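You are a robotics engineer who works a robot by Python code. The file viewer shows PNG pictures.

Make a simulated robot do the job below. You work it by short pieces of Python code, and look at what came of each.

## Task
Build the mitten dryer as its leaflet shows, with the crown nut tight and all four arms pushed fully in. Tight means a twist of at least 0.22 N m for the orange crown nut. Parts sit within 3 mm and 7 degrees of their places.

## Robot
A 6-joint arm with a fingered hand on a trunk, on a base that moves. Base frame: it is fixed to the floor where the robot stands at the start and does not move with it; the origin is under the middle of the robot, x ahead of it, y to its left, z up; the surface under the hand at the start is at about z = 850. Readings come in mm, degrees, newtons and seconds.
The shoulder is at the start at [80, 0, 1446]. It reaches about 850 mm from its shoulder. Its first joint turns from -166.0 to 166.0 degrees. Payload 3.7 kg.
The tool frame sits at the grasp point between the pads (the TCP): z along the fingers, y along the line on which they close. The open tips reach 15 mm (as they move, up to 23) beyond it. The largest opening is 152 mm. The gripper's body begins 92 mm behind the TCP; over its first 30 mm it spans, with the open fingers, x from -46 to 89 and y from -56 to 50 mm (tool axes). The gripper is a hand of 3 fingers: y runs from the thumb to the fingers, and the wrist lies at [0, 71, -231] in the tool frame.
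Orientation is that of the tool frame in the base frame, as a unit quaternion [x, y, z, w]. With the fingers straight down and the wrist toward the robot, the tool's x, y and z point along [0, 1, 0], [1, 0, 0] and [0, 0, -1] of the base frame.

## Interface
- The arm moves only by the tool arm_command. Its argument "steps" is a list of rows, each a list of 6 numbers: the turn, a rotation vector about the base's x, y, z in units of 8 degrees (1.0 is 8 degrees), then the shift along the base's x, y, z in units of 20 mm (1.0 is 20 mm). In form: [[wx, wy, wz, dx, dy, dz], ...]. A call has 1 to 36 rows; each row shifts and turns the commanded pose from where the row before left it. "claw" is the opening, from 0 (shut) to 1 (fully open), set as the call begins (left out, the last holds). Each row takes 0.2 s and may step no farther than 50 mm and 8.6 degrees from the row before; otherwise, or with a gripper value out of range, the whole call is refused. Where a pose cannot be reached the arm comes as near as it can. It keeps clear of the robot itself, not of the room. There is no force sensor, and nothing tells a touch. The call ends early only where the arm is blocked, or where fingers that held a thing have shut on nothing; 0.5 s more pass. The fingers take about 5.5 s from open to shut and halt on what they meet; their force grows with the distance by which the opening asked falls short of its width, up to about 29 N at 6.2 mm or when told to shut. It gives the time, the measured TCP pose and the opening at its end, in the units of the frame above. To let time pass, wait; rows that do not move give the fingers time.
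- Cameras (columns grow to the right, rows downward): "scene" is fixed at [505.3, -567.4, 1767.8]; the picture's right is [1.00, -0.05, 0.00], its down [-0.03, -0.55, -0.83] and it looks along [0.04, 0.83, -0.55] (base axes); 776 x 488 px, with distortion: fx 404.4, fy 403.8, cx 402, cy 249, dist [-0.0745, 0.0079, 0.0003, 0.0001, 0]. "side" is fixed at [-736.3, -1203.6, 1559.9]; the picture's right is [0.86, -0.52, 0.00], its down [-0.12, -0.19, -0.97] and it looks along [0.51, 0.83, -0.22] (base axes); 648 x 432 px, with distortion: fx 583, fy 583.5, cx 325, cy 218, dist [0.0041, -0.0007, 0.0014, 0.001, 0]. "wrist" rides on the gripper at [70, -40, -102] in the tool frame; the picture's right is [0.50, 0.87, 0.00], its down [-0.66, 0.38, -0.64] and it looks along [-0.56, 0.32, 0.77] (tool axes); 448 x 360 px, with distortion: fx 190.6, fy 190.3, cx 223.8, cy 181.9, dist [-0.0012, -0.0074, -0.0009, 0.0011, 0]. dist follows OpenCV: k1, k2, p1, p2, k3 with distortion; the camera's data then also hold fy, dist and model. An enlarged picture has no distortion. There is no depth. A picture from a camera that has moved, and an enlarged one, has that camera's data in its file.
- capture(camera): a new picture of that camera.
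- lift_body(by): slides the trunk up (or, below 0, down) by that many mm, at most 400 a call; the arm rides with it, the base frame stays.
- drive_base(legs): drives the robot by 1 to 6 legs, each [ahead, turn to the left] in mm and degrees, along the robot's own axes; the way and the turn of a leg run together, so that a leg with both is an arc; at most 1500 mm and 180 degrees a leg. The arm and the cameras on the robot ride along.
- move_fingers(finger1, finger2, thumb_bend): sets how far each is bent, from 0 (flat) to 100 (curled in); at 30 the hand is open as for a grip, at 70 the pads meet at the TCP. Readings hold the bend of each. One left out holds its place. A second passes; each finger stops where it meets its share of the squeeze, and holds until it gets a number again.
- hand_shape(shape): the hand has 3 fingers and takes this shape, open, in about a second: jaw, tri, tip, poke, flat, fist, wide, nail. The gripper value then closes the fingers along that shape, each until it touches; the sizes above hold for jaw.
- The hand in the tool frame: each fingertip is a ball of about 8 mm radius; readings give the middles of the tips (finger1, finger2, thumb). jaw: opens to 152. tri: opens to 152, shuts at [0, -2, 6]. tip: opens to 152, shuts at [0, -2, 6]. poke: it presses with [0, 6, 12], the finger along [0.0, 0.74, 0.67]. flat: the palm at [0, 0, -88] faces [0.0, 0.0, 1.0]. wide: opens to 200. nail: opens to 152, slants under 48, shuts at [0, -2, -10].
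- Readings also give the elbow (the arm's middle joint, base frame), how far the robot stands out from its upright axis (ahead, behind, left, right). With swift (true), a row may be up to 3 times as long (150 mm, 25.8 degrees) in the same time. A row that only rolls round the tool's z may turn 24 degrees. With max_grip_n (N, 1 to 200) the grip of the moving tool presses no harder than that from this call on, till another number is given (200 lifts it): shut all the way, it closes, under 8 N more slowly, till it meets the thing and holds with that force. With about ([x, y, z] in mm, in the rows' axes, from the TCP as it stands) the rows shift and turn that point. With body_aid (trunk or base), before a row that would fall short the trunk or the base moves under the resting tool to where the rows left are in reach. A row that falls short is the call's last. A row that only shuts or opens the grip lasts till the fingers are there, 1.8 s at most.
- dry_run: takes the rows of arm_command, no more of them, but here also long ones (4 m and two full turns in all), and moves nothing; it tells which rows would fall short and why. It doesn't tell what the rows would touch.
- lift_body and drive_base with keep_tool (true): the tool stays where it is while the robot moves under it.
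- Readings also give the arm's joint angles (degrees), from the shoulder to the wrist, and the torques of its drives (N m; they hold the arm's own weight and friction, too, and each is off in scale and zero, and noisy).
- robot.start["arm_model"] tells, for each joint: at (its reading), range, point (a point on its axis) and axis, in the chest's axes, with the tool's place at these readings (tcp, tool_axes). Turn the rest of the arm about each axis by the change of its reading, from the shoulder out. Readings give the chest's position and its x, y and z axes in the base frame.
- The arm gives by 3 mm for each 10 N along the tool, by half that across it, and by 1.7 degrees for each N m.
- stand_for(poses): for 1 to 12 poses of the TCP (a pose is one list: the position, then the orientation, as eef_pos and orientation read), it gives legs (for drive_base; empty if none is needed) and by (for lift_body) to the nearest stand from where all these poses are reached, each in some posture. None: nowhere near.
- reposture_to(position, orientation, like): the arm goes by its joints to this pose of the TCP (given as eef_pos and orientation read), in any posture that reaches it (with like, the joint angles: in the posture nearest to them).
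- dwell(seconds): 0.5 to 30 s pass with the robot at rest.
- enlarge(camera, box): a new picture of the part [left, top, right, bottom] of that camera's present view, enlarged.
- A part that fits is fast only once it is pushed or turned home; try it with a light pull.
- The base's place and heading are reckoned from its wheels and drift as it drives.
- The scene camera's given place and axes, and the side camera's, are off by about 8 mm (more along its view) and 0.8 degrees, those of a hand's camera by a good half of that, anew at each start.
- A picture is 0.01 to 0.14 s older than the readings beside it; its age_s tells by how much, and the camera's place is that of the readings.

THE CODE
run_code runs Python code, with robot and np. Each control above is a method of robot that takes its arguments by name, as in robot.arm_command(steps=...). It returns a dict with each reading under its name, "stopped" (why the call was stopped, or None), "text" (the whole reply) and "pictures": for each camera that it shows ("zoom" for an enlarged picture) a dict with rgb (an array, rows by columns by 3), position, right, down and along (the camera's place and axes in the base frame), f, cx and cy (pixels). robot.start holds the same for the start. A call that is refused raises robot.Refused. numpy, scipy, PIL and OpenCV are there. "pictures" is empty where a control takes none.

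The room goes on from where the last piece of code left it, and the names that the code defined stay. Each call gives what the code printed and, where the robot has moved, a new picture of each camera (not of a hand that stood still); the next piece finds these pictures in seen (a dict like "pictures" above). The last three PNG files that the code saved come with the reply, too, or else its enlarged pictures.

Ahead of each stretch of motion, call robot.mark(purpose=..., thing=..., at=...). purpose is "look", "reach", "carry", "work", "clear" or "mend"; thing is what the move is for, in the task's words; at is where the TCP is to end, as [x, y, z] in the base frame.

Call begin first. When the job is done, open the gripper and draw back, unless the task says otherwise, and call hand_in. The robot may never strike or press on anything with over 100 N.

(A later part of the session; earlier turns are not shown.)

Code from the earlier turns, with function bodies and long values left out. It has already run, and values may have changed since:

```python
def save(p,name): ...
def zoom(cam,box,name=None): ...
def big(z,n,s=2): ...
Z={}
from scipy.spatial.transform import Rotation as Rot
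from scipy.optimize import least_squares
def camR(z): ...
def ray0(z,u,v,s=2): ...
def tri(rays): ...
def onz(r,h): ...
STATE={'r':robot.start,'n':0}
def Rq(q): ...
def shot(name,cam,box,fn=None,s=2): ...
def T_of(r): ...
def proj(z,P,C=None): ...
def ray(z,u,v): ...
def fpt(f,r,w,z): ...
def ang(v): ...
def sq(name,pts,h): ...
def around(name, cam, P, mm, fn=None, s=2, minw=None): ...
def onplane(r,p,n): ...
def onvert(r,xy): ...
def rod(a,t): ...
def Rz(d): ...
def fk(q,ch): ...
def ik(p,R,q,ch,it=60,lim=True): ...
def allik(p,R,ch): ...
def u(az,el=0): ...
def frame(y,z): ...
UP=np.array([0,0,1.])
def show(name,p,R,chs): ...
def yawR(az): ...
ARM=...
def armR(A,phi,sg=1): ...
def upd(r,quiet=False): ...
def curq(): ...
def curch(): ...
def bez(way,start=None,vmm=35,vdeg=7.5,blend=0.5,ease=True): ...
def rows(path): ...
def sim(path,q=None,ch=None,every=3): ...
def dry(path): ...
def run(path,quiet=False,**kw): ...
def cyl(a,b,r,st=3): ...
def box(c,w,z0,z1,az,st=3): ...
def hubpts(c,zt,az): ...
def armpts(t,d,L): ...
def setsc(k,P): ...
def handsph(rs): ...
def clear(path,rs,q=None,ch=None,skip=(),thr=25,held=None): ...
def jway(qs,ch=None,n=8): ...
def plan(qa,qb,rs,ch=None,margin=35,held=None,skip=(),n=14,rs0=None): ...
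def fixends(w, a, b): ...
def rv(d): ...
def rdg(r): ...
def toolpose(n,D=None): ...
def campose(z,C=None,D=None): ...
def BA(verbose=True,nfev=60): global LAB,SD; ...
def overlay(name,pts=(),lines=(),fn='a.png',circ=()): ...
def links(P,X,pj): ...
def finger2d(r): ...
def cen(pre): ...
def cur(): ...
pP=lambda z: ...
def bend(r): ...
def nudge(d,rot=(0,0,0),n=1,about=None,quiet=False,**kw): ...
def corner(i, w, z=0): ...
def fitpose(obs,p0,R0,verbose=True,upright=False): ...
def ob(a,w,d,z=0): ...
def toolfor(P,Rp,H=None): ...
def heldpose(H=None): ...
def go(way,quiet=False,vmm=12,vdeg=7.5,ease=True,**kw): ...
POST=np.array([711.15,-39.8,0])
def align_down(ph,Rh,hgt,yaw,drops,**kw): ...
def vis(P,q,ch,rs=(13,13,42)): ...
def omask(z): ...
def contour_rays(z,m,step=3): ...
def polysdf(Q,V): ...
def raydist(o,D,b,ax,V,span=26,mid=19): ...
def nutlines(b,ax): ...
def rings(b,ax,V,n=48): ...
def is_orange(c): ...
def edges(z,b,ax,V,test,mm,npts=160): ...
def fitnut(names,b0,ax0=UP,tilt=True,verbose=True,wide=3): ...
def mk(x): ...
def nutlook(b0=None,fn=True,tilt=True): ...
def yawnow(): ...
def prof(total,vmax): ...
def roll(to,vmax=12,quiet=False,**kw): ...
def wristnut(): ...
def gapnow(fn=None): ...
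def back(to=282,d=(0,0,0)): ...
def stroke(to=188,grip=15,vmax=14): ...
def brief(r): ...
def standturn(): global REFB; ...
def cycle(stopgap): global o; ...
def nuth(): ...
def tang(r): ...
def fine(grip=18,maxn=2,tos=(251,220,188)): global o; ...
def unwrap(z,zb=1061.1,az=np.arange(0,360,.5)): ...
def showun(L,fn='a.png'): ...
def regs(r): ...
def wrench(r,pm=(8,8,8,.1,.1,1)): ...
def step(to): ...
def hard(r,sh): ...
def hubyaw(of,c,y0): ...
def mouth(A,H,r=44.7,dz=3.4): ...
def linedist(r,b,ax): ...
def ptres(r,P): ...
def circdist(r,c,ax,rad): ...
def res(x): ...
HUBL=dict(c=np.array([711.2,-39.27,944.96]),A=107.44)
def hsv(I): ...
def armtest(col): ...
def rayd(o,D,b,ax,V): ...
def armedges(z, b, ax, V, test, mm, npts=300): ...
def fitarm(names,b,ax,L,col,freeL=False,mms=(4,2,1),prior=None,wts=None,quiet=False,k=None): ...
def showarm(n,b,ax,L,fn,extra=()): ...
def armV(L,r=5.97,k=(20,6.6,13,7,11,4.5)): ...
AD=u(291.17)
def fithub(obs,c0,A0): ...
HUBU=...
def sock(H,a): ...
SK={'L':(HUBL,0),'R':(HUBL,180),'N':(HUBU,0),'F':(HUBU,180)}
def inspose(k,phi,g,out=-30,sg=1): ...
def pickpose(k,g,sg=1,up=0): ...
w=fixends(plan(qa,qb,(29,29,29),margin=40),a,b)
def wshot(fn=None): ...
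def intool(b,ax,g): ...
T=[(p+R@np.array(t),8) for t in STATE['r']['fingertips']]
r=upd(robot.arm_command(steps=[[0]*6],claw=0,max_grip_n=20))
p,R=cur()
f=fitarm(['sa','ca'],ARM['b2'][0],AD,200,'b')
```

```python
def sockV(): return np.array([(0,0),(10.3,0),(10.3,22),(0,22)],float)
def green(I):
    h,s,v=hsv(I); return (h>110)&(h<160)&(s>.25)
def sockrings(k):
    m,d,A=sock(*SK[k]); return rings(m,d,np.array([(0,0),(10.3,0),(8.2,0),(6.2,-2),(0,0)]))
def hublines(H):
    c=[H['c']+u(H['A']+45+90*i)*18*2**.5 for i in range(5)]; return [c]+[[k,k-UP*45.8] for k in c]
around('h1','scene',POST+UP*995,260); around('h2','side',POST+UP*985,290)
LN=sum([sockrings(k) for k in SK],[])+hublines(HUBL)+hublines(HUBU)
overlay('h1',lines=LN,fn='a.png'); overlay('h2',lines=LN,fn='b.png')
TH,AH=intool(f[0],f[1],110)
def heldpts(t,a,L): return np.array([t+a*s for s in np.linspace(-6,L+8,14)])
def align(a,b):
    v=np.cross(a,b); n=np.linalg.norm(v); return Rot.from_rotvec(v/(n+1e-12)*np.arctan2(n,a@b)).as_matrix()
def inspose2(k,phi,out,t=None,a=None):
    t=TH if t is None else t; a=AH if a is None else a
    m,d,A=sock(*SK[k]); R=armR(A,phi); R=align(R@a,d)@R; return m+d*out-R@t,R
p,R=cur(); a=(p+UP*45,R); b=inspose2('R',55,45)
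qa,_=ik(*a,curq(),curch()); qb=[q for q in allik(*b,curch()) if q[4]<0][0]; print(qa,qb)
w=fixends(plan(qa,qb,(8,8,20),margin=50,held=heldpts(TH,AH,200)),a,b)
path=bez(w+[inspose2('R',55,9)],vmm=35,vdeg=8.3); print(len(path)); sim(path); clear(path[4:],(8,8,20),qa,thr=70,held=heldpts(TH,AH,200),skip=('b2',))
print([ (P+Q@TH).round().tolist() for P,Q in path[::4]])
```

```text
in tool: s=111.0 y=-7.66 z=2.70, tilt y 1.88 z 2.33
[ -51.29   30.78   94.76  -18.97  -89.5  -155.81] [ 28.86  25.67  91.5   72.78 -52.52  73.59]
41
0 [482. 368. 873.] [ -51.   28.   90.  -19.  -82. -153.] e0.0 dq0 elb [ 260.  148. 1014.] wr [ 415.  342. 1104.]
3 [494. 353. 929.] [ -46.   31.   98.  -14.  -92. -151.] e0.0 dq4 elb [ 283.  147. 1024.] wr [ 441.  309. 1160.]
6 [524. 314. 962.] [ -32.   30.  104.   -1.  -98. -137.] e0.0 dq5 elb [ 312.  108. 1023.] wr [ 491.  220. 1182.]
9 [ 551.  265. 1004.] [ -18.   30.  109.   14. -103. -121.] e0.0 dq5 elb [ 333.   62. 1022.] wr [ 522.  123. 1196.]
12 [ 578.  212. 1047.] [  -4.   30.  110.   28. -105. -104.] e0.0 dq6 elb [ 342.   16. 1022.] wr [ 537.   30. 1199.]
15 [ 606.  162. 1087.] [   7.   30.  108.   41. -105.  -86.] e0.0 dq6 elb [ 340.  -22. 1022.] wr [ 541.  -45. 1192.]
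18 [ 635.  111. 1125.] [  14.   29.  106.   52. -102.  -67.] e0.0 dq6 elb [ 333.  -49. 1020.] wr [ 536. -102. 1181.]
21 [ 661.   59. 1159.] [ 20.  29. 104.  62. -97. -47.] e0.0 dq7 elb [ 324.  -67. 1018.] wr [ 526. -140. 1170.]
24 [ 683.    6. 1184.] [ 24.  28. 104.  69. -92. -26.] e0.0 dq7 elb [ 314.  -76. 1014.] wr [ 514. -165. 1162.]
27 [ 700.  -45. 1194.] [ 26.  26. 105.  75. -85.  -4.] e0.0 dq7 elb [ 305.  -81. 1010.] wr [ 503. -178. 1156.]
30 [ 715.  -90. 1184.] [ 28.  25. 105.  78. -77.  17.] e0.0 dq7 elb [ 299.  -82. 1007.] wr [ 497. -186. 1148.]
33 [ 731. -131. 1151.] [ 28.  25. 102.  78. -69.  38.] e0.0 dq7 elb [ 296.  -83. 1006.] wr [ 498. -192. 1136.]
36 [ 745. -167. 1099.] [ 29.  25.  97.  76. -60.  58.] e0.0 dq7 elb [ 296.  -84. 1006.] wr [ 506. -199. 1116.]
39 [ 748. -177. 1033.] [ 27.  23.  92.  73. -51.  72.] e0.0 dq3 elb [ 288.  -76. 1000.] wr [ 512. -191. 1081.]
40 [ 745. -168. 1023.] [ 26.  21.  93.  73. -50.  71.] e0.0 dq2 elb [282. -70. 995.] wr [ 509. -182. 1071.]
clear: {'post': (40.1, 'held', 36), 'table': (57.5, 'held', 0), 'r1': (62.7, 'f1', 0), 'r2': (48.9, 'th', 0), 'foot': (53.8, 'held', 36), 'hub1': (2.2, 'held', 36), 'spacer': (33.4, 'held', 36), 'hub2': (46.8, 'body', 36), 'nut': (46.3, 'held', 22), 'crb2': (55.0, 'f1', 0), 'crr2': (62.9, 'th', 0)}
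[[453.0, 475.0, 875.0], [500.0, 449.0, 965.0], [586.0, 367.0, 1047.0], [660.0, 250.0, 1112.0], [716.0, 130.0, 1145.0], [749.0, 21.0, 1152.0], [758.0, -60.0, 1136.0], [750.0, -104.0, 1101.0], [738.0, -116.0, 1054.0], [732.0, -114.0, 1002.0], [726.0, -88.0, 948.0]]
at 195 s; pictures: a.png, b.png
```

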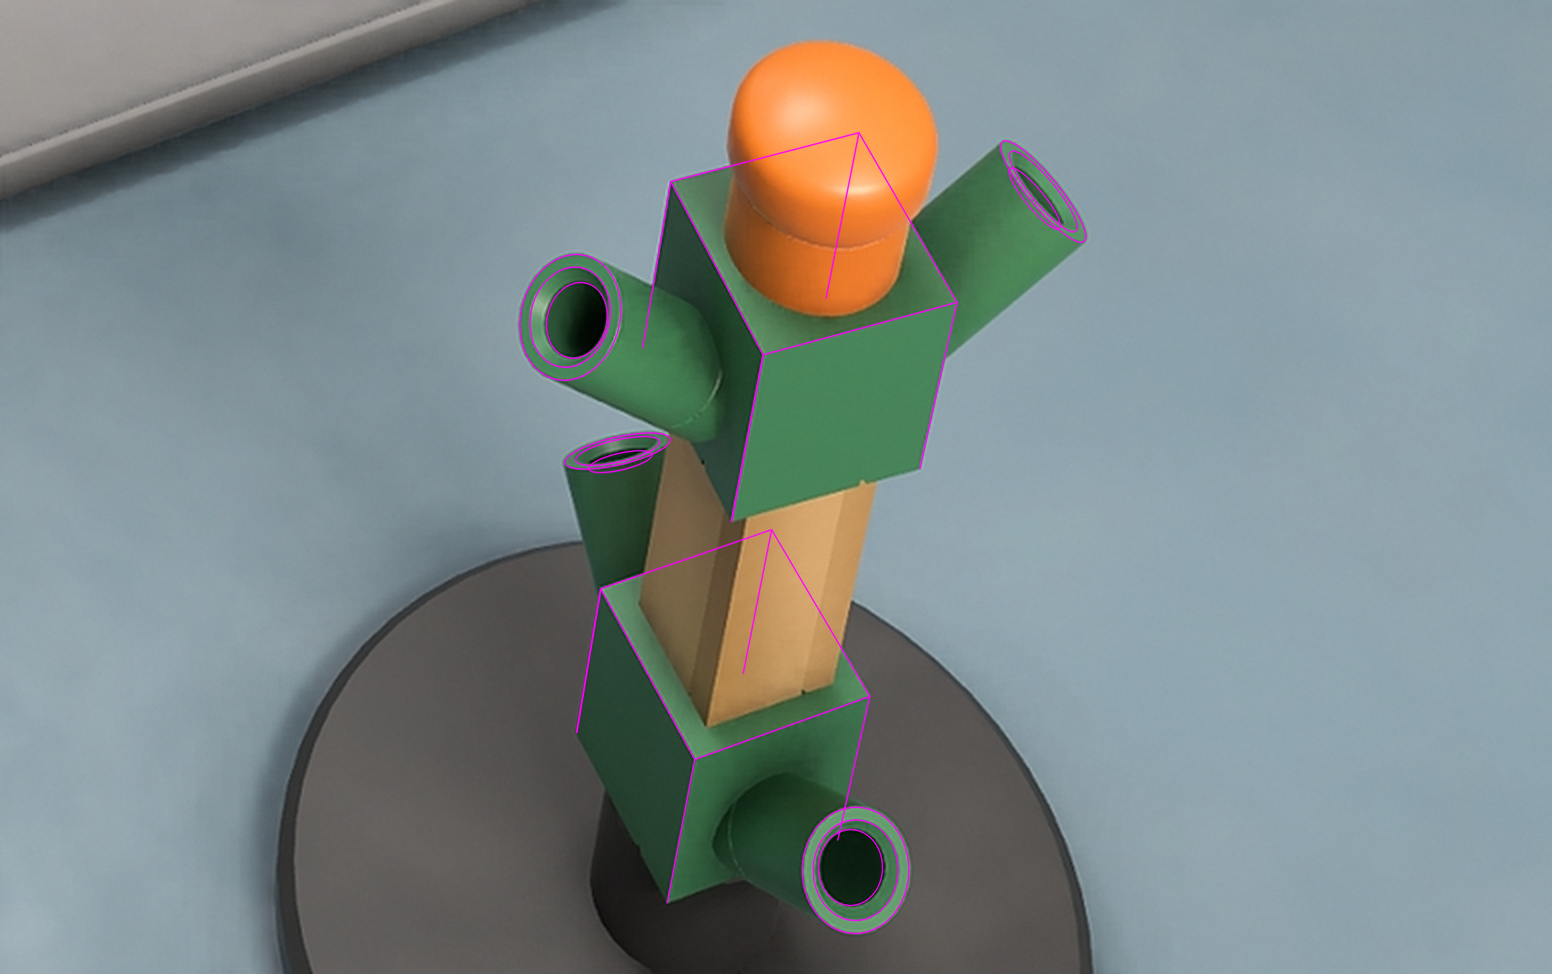

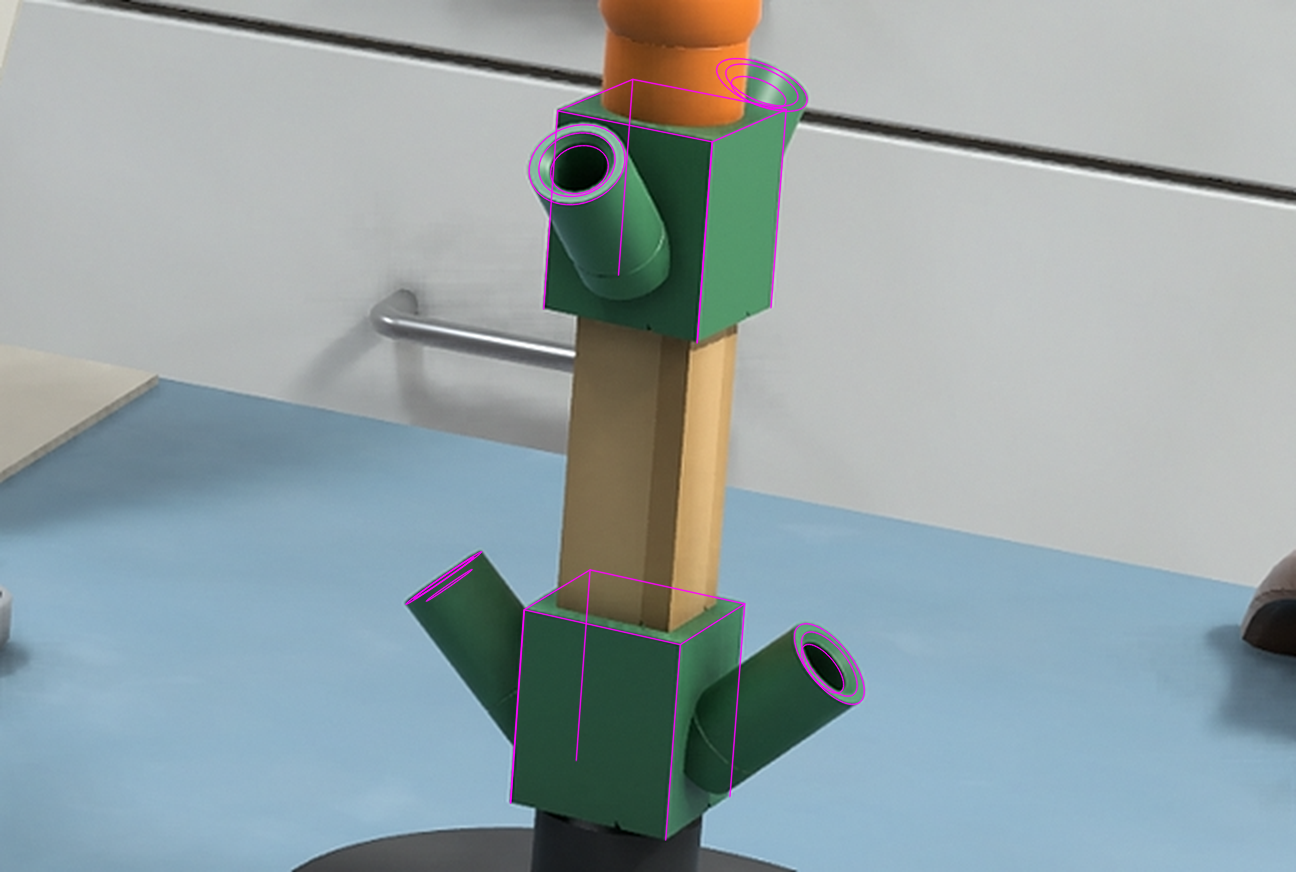

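```python
robot.mark(purpose='carry',thing='long blue arm (first) to the right socket of the lower hub',at=inspose2('R',55,0)[0].tolist())
r=run(bez(w[:2],vmm=25,vdeg=8.3))
def inhand(L,col,fn=None,mms=(5,2,1)):
    p,R=cur(); wshot(fn); around('wt','wrist',p+R@(TH+AH*25),110)
    f=fitarm(['wf','wt'],p+R@TH,R@AH,L,col,mms=mms); return intool(f[0],f[1],0)
def inworld(L,col,fns=(None,None),mms=(5,2,1),guess=None):
    p,R=cur(); t,a=guess or (p+R@TH,R@AH)
    around('ca','scene',t+a*L/2,L*1.5); around('sa','side',t+a*L/2,L*1.4); around('ct','scene',t+a*15,150,fns[0]); around('st','side',t+a*15,130,fns[1])
    f=fitarm(['ca','sa','ct','st'],t,a,L,col,mms=mms); return f[0],f[1]
t1,a1=inhand(200,'b','a.png'); f=inworld(200,'b'); intool(*f,0);
```

```text
#84 {'stopped': None, 'time_s': 197.0, 'eef_pos': [511.6, 333.4, 946.0], 'orientation': [0.725, -0.67, -0.148, -0.058], 'width': 11.8, 'bend': [71.0, 71.0, 64.0], 'fingertips': [[4.7, 3.0, 4.6], [-5.5, 2.4, 4.1], [0.2, -18.4, 6.8]], 'joint angles': [-38.2, 30.8, 0.0, 101.2, -6.4, -95.6, -142.9], 'joint torques': [1.81, 11.81, 1.47, 3.81, 0.1, 0.64, 0.25], 'chest position': [61.3, -0.1, 1300.2]}
  off by [0.32 0.04 0.72] [-0.08  0.12  0.12]
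arm tip [515.46 439.06 979.16] az -87.69 el -18.74 L 200.0 ['wf 241/299 rms0.22 mean-0.01 tip8 knob69', 'wt 253/257 rms0.09 mean0.03 tip32 knob0']
  in tool: s=111.0 y=-8.29 z=1.92, tilt y 0.90 z 1.88
arm tip [514.73 438.93 979.22] az -87.71 el -18.96 L 200.0 ['ca 129/154 rms0.18 mean-0.01 tip0 knob30', 'sa 95/105 rms0.19 mean0.02 tip0 knob45', 'ct 4/12 rms0.34 mean0.17 tip0 knob0']
  in tool: s=111.0 y=-7.56 z=2.35, tilt y 0.89 z 2.09
at 197 s; pictures: scene, wrist, side, a.png
```

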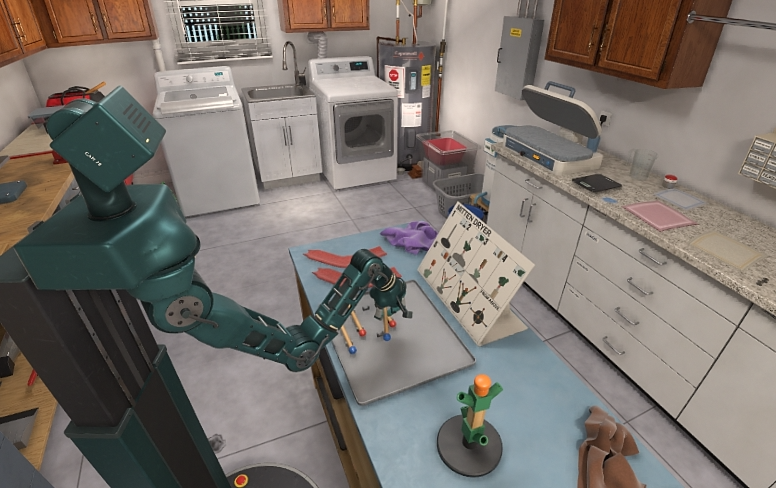

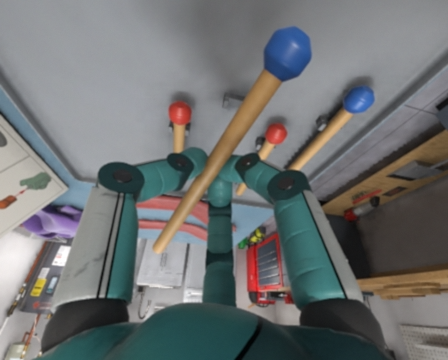

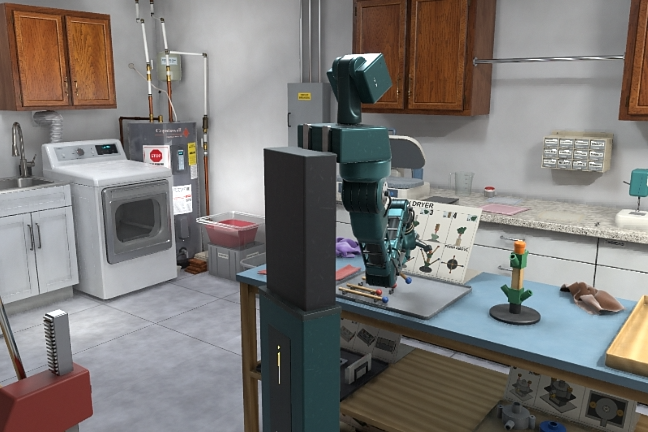

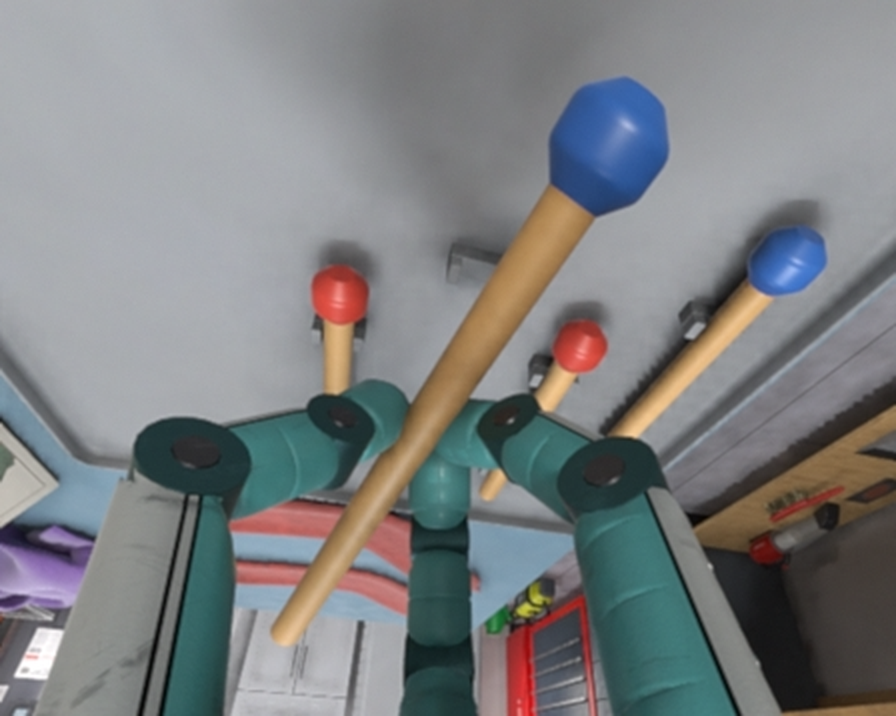

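```python
t2,a2=intool(*f,0); TH=(t1+t2)/2; AH=(a1+a2)/np.linalg.norm(a1+a2)
w2=fixends(w[1:],cur(),inspose2('R',55,45))
path=bez(w2[1:]+[inspose2('R',55,11)],vmm=35,vdeg=8.4); print(len(path)); print(sim(path,every=0)); clear(path,(8,8,20),thr=45,held=heldpts(TH,AH,200),skip=('b2',))
setsc('b2',None)
r=run(path)
def rel(k,t,a):
    m,d,A=sock(*SK[k]); e1=u(A+90); e2=np.cross(d,e1); v=t-m
    print('  vs socket %s: out %.2f side %.2f up %.2f | tilt side %.2f up %.2f'%(k,v@d,v@e1,v@e2,np.degrees(a@e1),np.degrees(a@e2)))
W0=wrench(r)[0]; print(W0)
p,R=cur(); t1,a1=inhand(200,'b'); rel('R',p+R@t1,R@a1); f=inworld(200,'b',('a.png','b.png')); intool(*f,0); rel('R',*f)
overlay('wt',lines=sockrings('R'),fn='c.png');
```

```text
in tool: s=111.0 y=-7.56 z=2.35, tilt y 0.89 z 2.09
37
(array([ 26.5 ,  21.68,  92.63,  73.6 , -49.31,  71.75]), np.float64(0.005827911943732914))
clear: {'post': (41.5, 'held', 36), 'hub1': (4.1, 'held', 36), 'spacer': (34.7, 'held', 36)}
#85 {'stopped': None, 'time_s': 204.6, 'eef_pos': [746.0, -170.0, 1024.0], 'orientation': [0.76, -0.337, 0.54, -0.133], 'width': 11.8, 'bend': [71.0, 71.0, 64.0], 'fingertips': [[4.7, 3.0, 4.6], [-5.5, 2.4, 4.1], [0.2, -18.4, 6.8]], 'joint angles': [26.6, 22.0, 0.0, 92.5, 73.5, -49.6, 72.0], 'joint torques': [1.42, 10.39, 1.7, 5.24, 0.69, 0.67, 0.08], 'chest position': [61.2, -0.0, 1300.2]}
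  off by [ 0.47 -1.12  0.18] [-0.06  0.09  0.19]
[-0.53  0.95  0.39 -0.07  0.02 -0.22]
arm tip [728.52 -91.29 949.94] az -72.08 el 44.63 L 200.0 ['wf 209/250 rms0.23 mean-0.01 tip8 knob57', 'wt 254/257 rms0.15 mean-0.04 tip31 knob0']
  in tool: s=110.1 y=-7.64 z=4.14, tilt y 1.15 z 2.33
  vs socket R: out 12.97 side 0.94 up -1.39 | tilt side 0.34 up -0.37
arm tip [729.06 -90.45 948.18] az -73.63 el 45.93 L 200.0 ['ca 260/300 rms0.19 mean-0.05 tip18 knob49', 'sa 185/199 rms0.20 mean-0.00 tip12 knob41', 'ct 201/218 rms0.13 mean-0.07 tip24 knob0', 'st 147/148 rms0.07 mean-0.01 tip25 knob0']
  in tool: s=111.7 y=-8.31 z=2.04, tilt y 0.70 z 0.69
  vs socket R: out 11.27 side 1.70 up -2.18 | tilt side -0.74 up 0.94
at 205 s; pictures: scene, wrist, side, a.png, b.png, c.png
```

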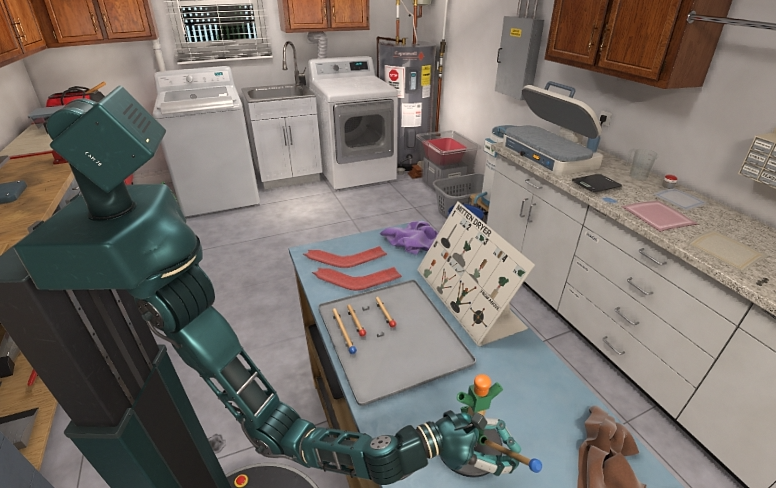

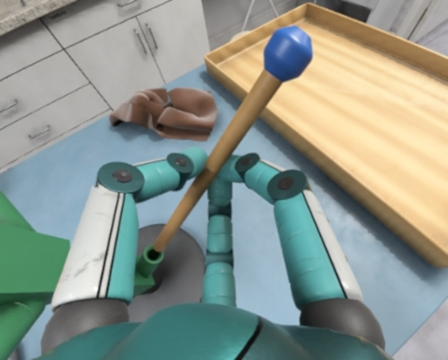

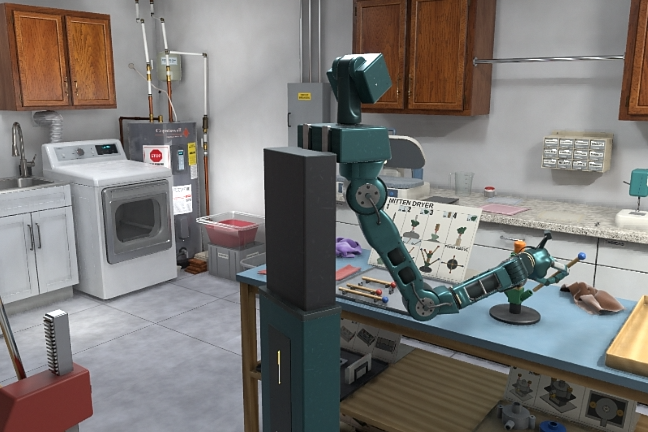

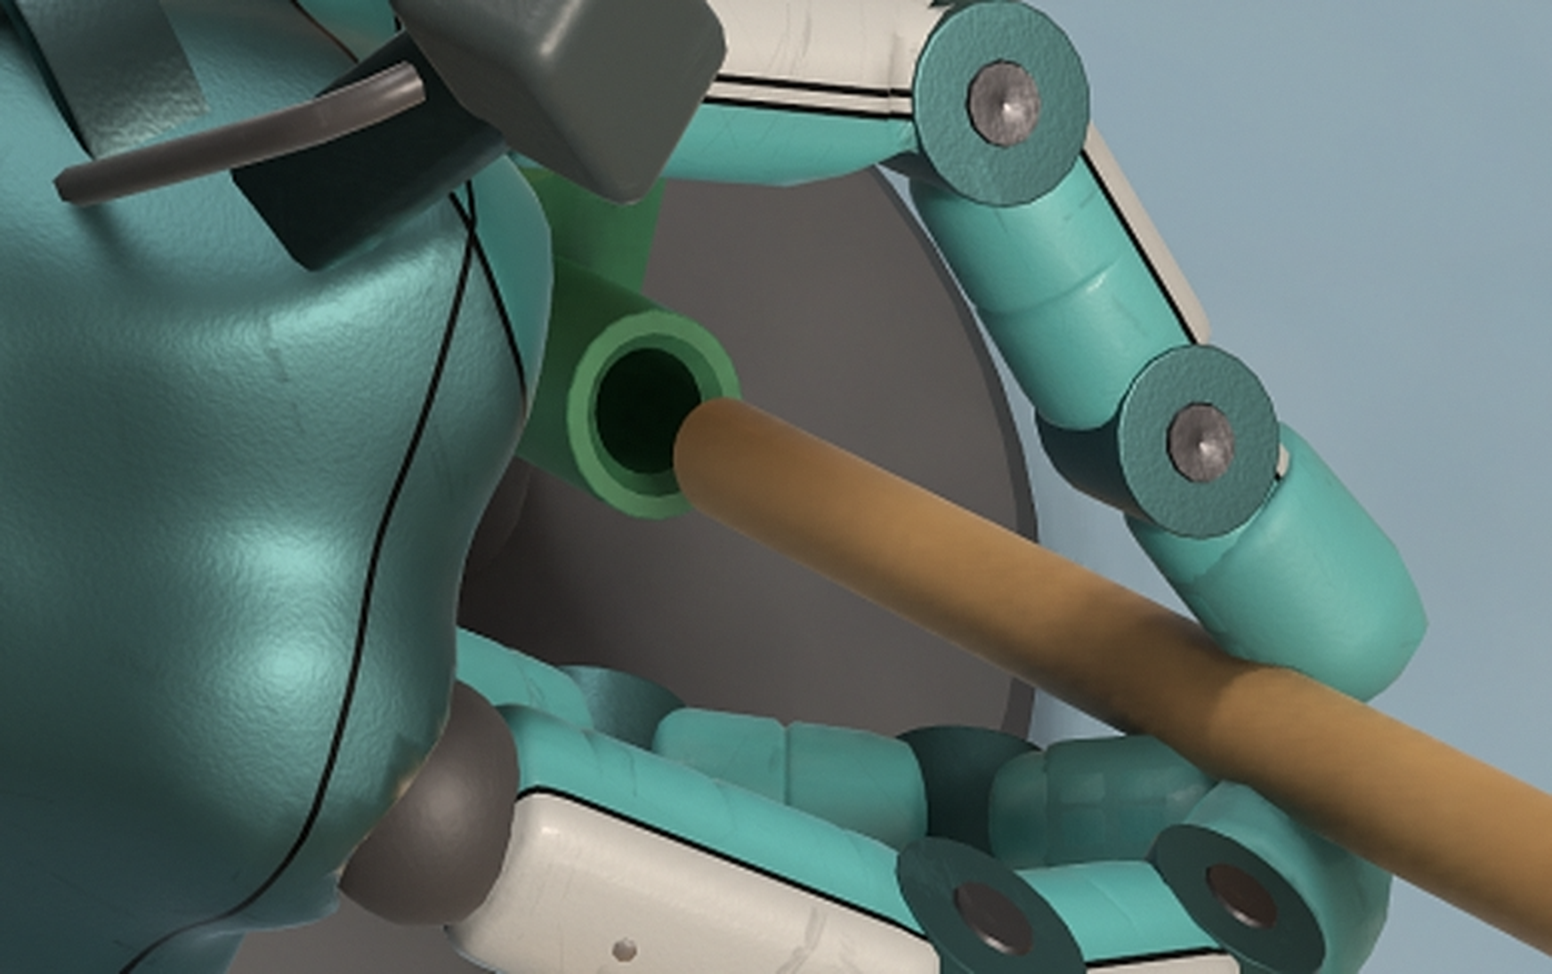

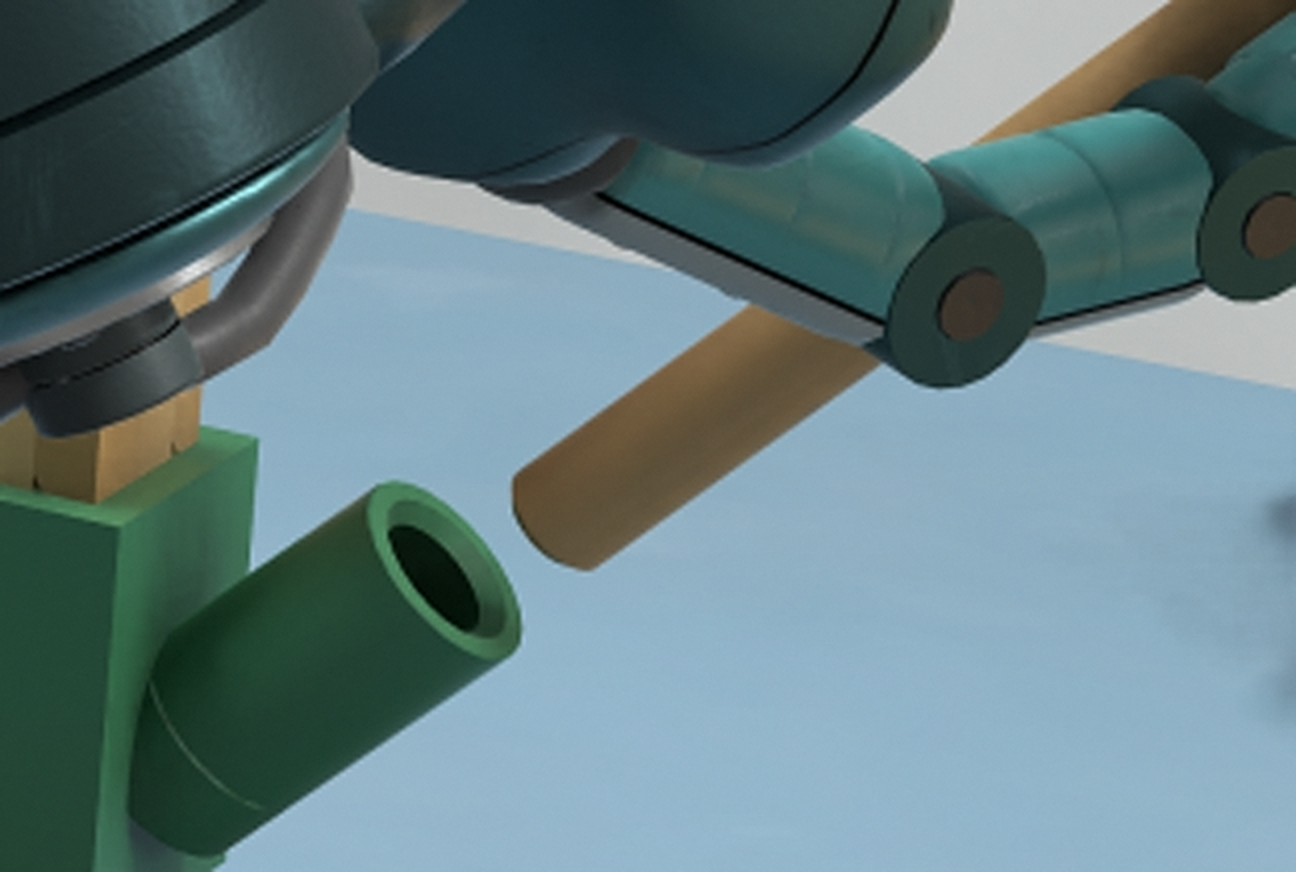

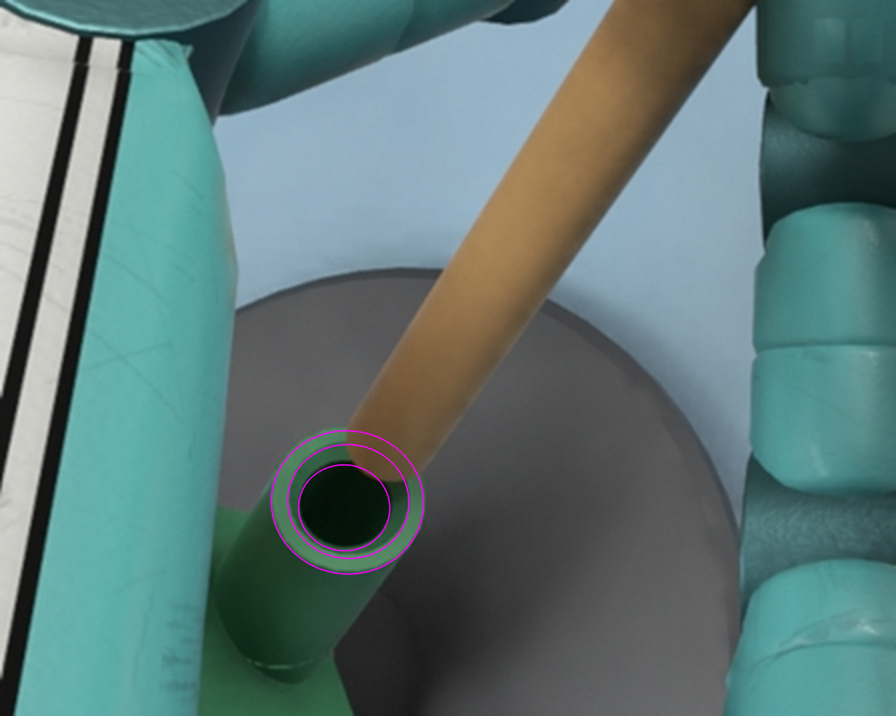

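```python
def target(k,t,a,out,fixrot=True):
    m,d,A=sock(*SK[k]); p,R=cur(); Q=align(a,d) if fixrot else np.eye(3); return m+d*out+Q@(p-t),Q@R
def look(k,L,col,fns=(None,None)):
    global TH,AH
    f=inworld(L,col,fns); TH,AH=intool(*f,0); rel(k,*f); m,d,A=sock(*SK[k]); w=wrench(STATE['r'])[0]; e1=u(A+90)
    print('  push %.1f N, side %.1f, up %.1f; stand shift'%(-w[:3]@d,w[:3]@e1,w[:3]@np.cross(d,e1))); return f
TH,AH=intool(*f,0)
r=go([target('R',*f,3)],vmm=5)
f=look('R',200,'b'); m,d,A=sock(*SK['R'])
if np.linalg.norm(np.cross(f[0]-m,d))<2:
    robot.mark(purpose='work',thing='long blue arm (first): push into its socket',at=target('R',*f,-30)[0].tolist())
    r=go([target('R',*f,0),target('R',*f,-16)],vmm=4)
    f=look('R',200,'b',('a.png','b.png'))
```

```text
in tool: s=111.7 y=-8.31 z=2.04, tilt y 0.70 z 0.69
#86 {'stopped': None, 'time_s': 205.7, 'eef_pos': [743.3, -162.9, 1019.0], 'orientation': [0.762, -0.338, 0.533, -0.141], 'width': 11.8, 'bend': [71.0, 71.0, 64.0], 'fingertips': [[4.7, 3.0, 4.6], [-5.5, 2.4, 4.1], [0.2, -18.4, 6.8]], 'joint angles': [26.2, 21.2, 0.0, 92.9, 73.9, -49.6, 72.4], 'joint torques': [1.56, 9.9, 1.33, 5.0, 0.68, 0.71, 0.13], 'chest position': [61.3, -0.0, 1300.2]}
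  off by [-0.5   1.53  0.53] [ 0.2  -0.39  0.06]
arm tip [725.   -83.04 943.94] az -72.89 el 44.88 L 200.0 ['ca 268/299 rms0.22 mean-0.01 tip19 knob61', 'sa 183/197 rms0.19 mean-0.01 tip12 knob39', 'ct 221/233 rms0.15 mean-0.06 tip25 knob0', 'st 150/151 rms0.10 mean-0.05 tip25 knob0']
  in tool: s=111.6 y=-7.19 z=2.38, tilt y 0.72 z 0.74
  vs socket R: out 2.41 side 0.05 up 0.67 | tilt side -0.23 up -0.12
  push 0.8 N, side -0.4, up 0.8; stand shift
#87 {'stopped': None, 'time_s': 207.5, 'eef_pos': [738.4, -151.7, 1003.9], 'orientation': [0.764, -0.34, 0.53, -0.139], 'width': 11.8, 'bend': [71.0, 71.0, 64.0], 'fingertips': [[4.7, 3.0, 4.6], [-5.5, 2.4, 4.1], [0.2, -18.4, 6.8]], 'joint angles': [25.1, 19.2, 0.0, 93.2, 74.1, -48.3, 71.2], 'joint torques': [1.3, 9.78, 1.56, 4.7, 0.74, 0.63, 0.02], 'chest position': [61.3, -0.1, 1300.2]}
  off by [-1.46 -1.37 -1.64] [ 0.22  0.37 -0.28]
arm tip [720.44 -71.6  930.19] az -72.95 el 44.58 L 200.0 ['ca 241/273 rms0.19 mean-0.01 tip0 knob63', 'sa 160/170 rms0.16 mean-0.02 tip0 knob42', 'ct 181/195 rms0.16 mean-0.05 tip0 knob0', 'st 85/86 rms0.06 mean-0.04 tip0 knob0']
  in tool: s=111.1 y=-7.92 z=2.30, tilt y 0.97 z 0.57
  vs socket R: out -16.00 side -0.87 up -0.36 | tilt side -0.27 up -0.42
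  push 0.2 N, side 1.6, up -0.4; stand shift
at 208 s; pictures: scene, wrist, side, a.png, b.png
```

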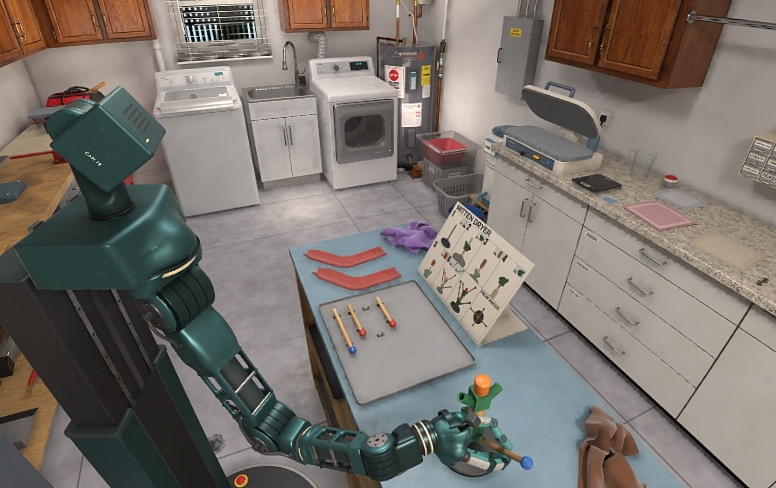

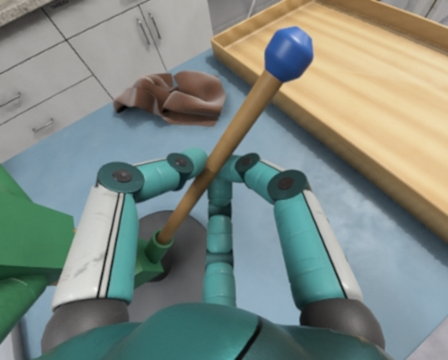

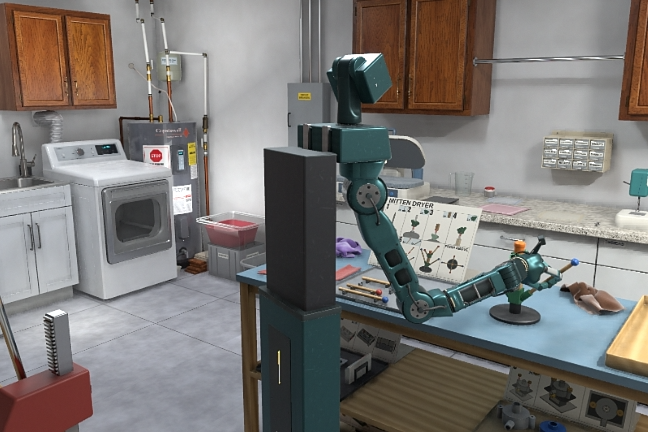

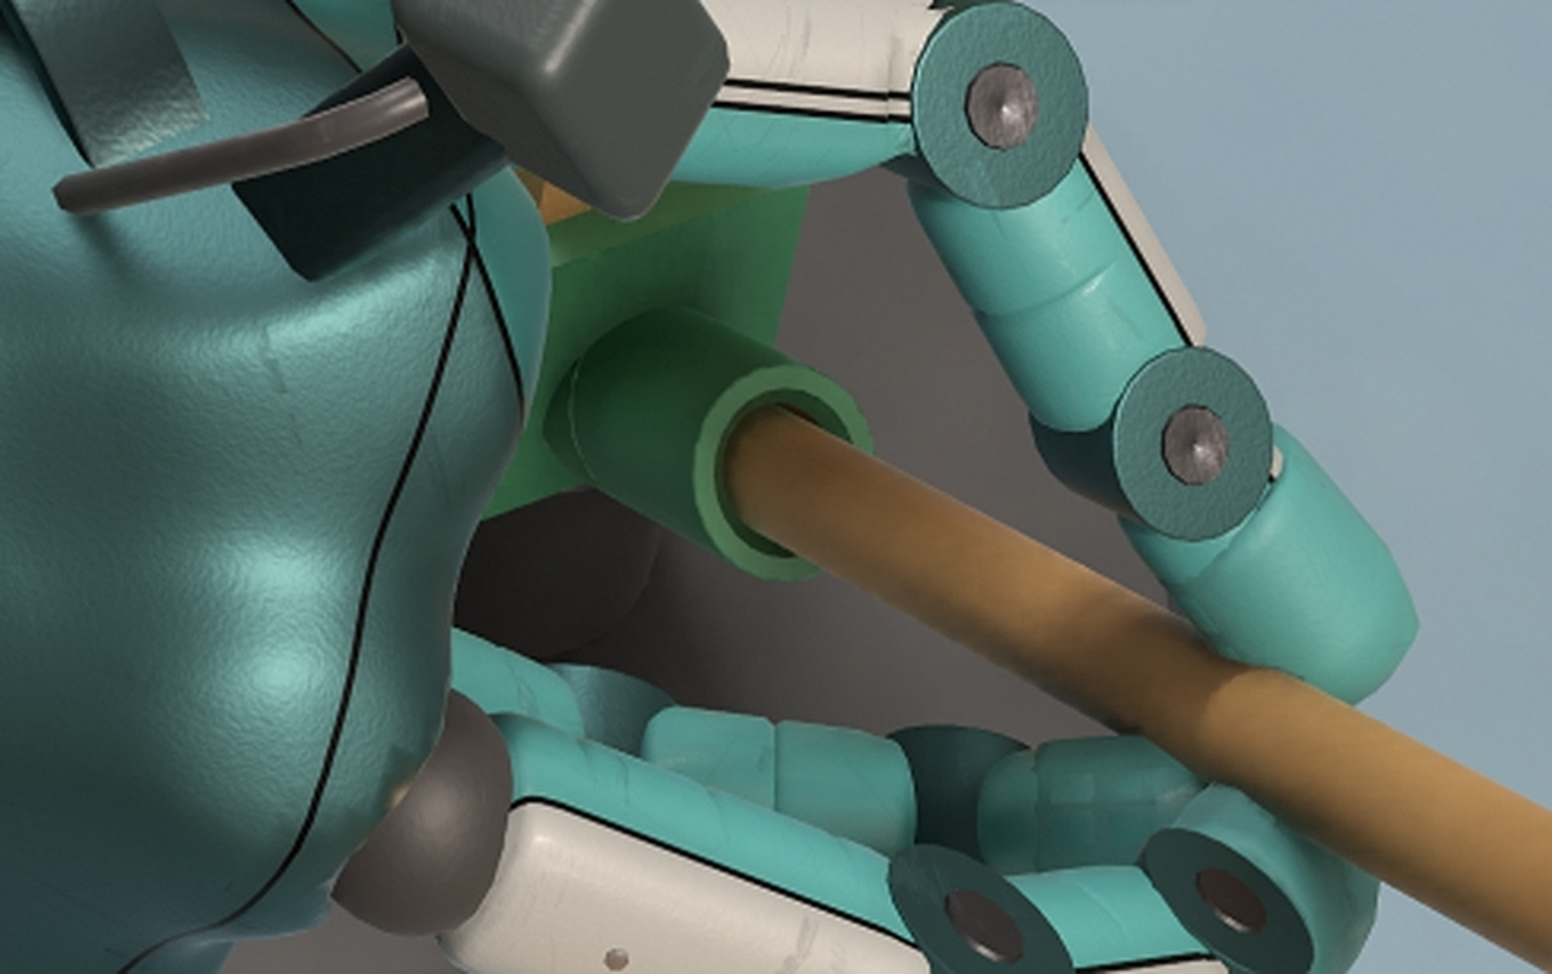

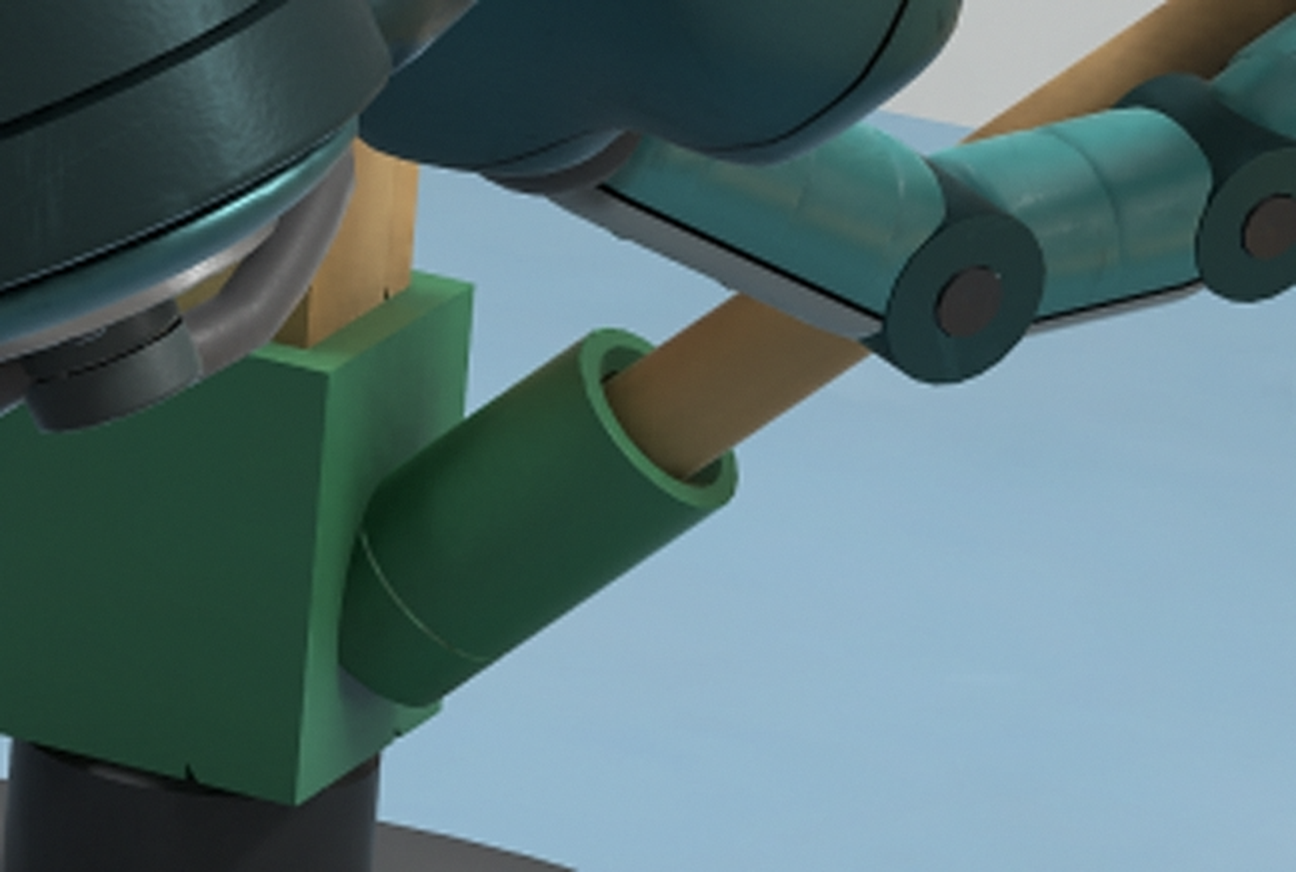

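```python
def greenedges(k,names,mm=2):
    m,d,A=sock(*SK[k]); V=np.array([(0,0),(10.3,0),(10.3,22),(0,22)],float); b=m-d*22; x=np.zeros(3)
    for mm in(3,1.2):
        E=[edges(Z[n],b+x,d,V,green,mm) for n in names]; E=[e for e in E if e is not None]
        s=least_squares(lambda x:np.r_[np.concatenate([rayd(*e,b+x-d*15,d,V*[1,37/22])[0] for e in E]),x*.03],x,loss='cauchy',f_scale=.2); x=s.x
    e1=u(A+90); print('  socket shift: out %.2f side %.2f up %.2f (n=%d)'%(x@d,x@e1,x@np.cross(d,e1),(np.abs(s.fun)<.4).sum())); return x
greenedges('R',['h1','h2']); greenedges('R',['ct','st'])
r=nudge(-d*14,n=6)
f=look('R',200,'b',('a.png','b.png')); greenedges('R',['ct','st']);
```

```text
socket shift: out 0.33 side 0.12 up 0.16 (n=199)
  socket shift: out 0.70 side -0.85 up -0.07 (n=144)
#88 {'stopped': None, 'time_s': 209.1, 'eef_pos': [736.9, -142.1, 996.0], 'orientation': [0.764, -0.339, 0.532, -0.139], 'width': 11.8, 'bend': [71.0, 71.0, 64.0], 'fingertips': [[4.7, 3.0, 4.6], [-5.5, 2.4, 4.1], [0.2, -18.4, 6.8]], 'joint angles': [23.8, 17.8, 0.0, 93.3, 74.5, -46.7, 69.8], 'joint torques': [0.8, 8.63, 1.44, 4.33, 0.76, 0.02, 0.44], 'chest position': [60.2, 0.0, 1299.9]}
  off by [0.76 0.53 1.36] [-0.11 -0.15 -0.01]
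arm tip [717.9  -62.39 921.26] az -72.47 el 44.89 L 200.0 ['ca 224/258 rms0.19 mean-0.02 tip0 knob63', 'sa 136/149 rms0.15 mean-0.01 tip0 knob38', 'ct 167/187 rms0.14 mean-0.05 tip0 knob0', 'st 49/50 rms0.07 mean-0.06 tip0 knob0']
  in tool: s=110.9 y=-7.89 z=2.46, tilt y 0.59 z 0.82
  vs socket R: out -29.06 side -0.53 up 0.07 | tilt side 0.06 up -0.11
  push 2.1 N, side 0.5, up -0.0; stand shift
  socket shift: out 0.84 side -0.95 up -0.07 (n=132)
at 209 s; pictures: scene, wrist, side, a.png, b.png
```

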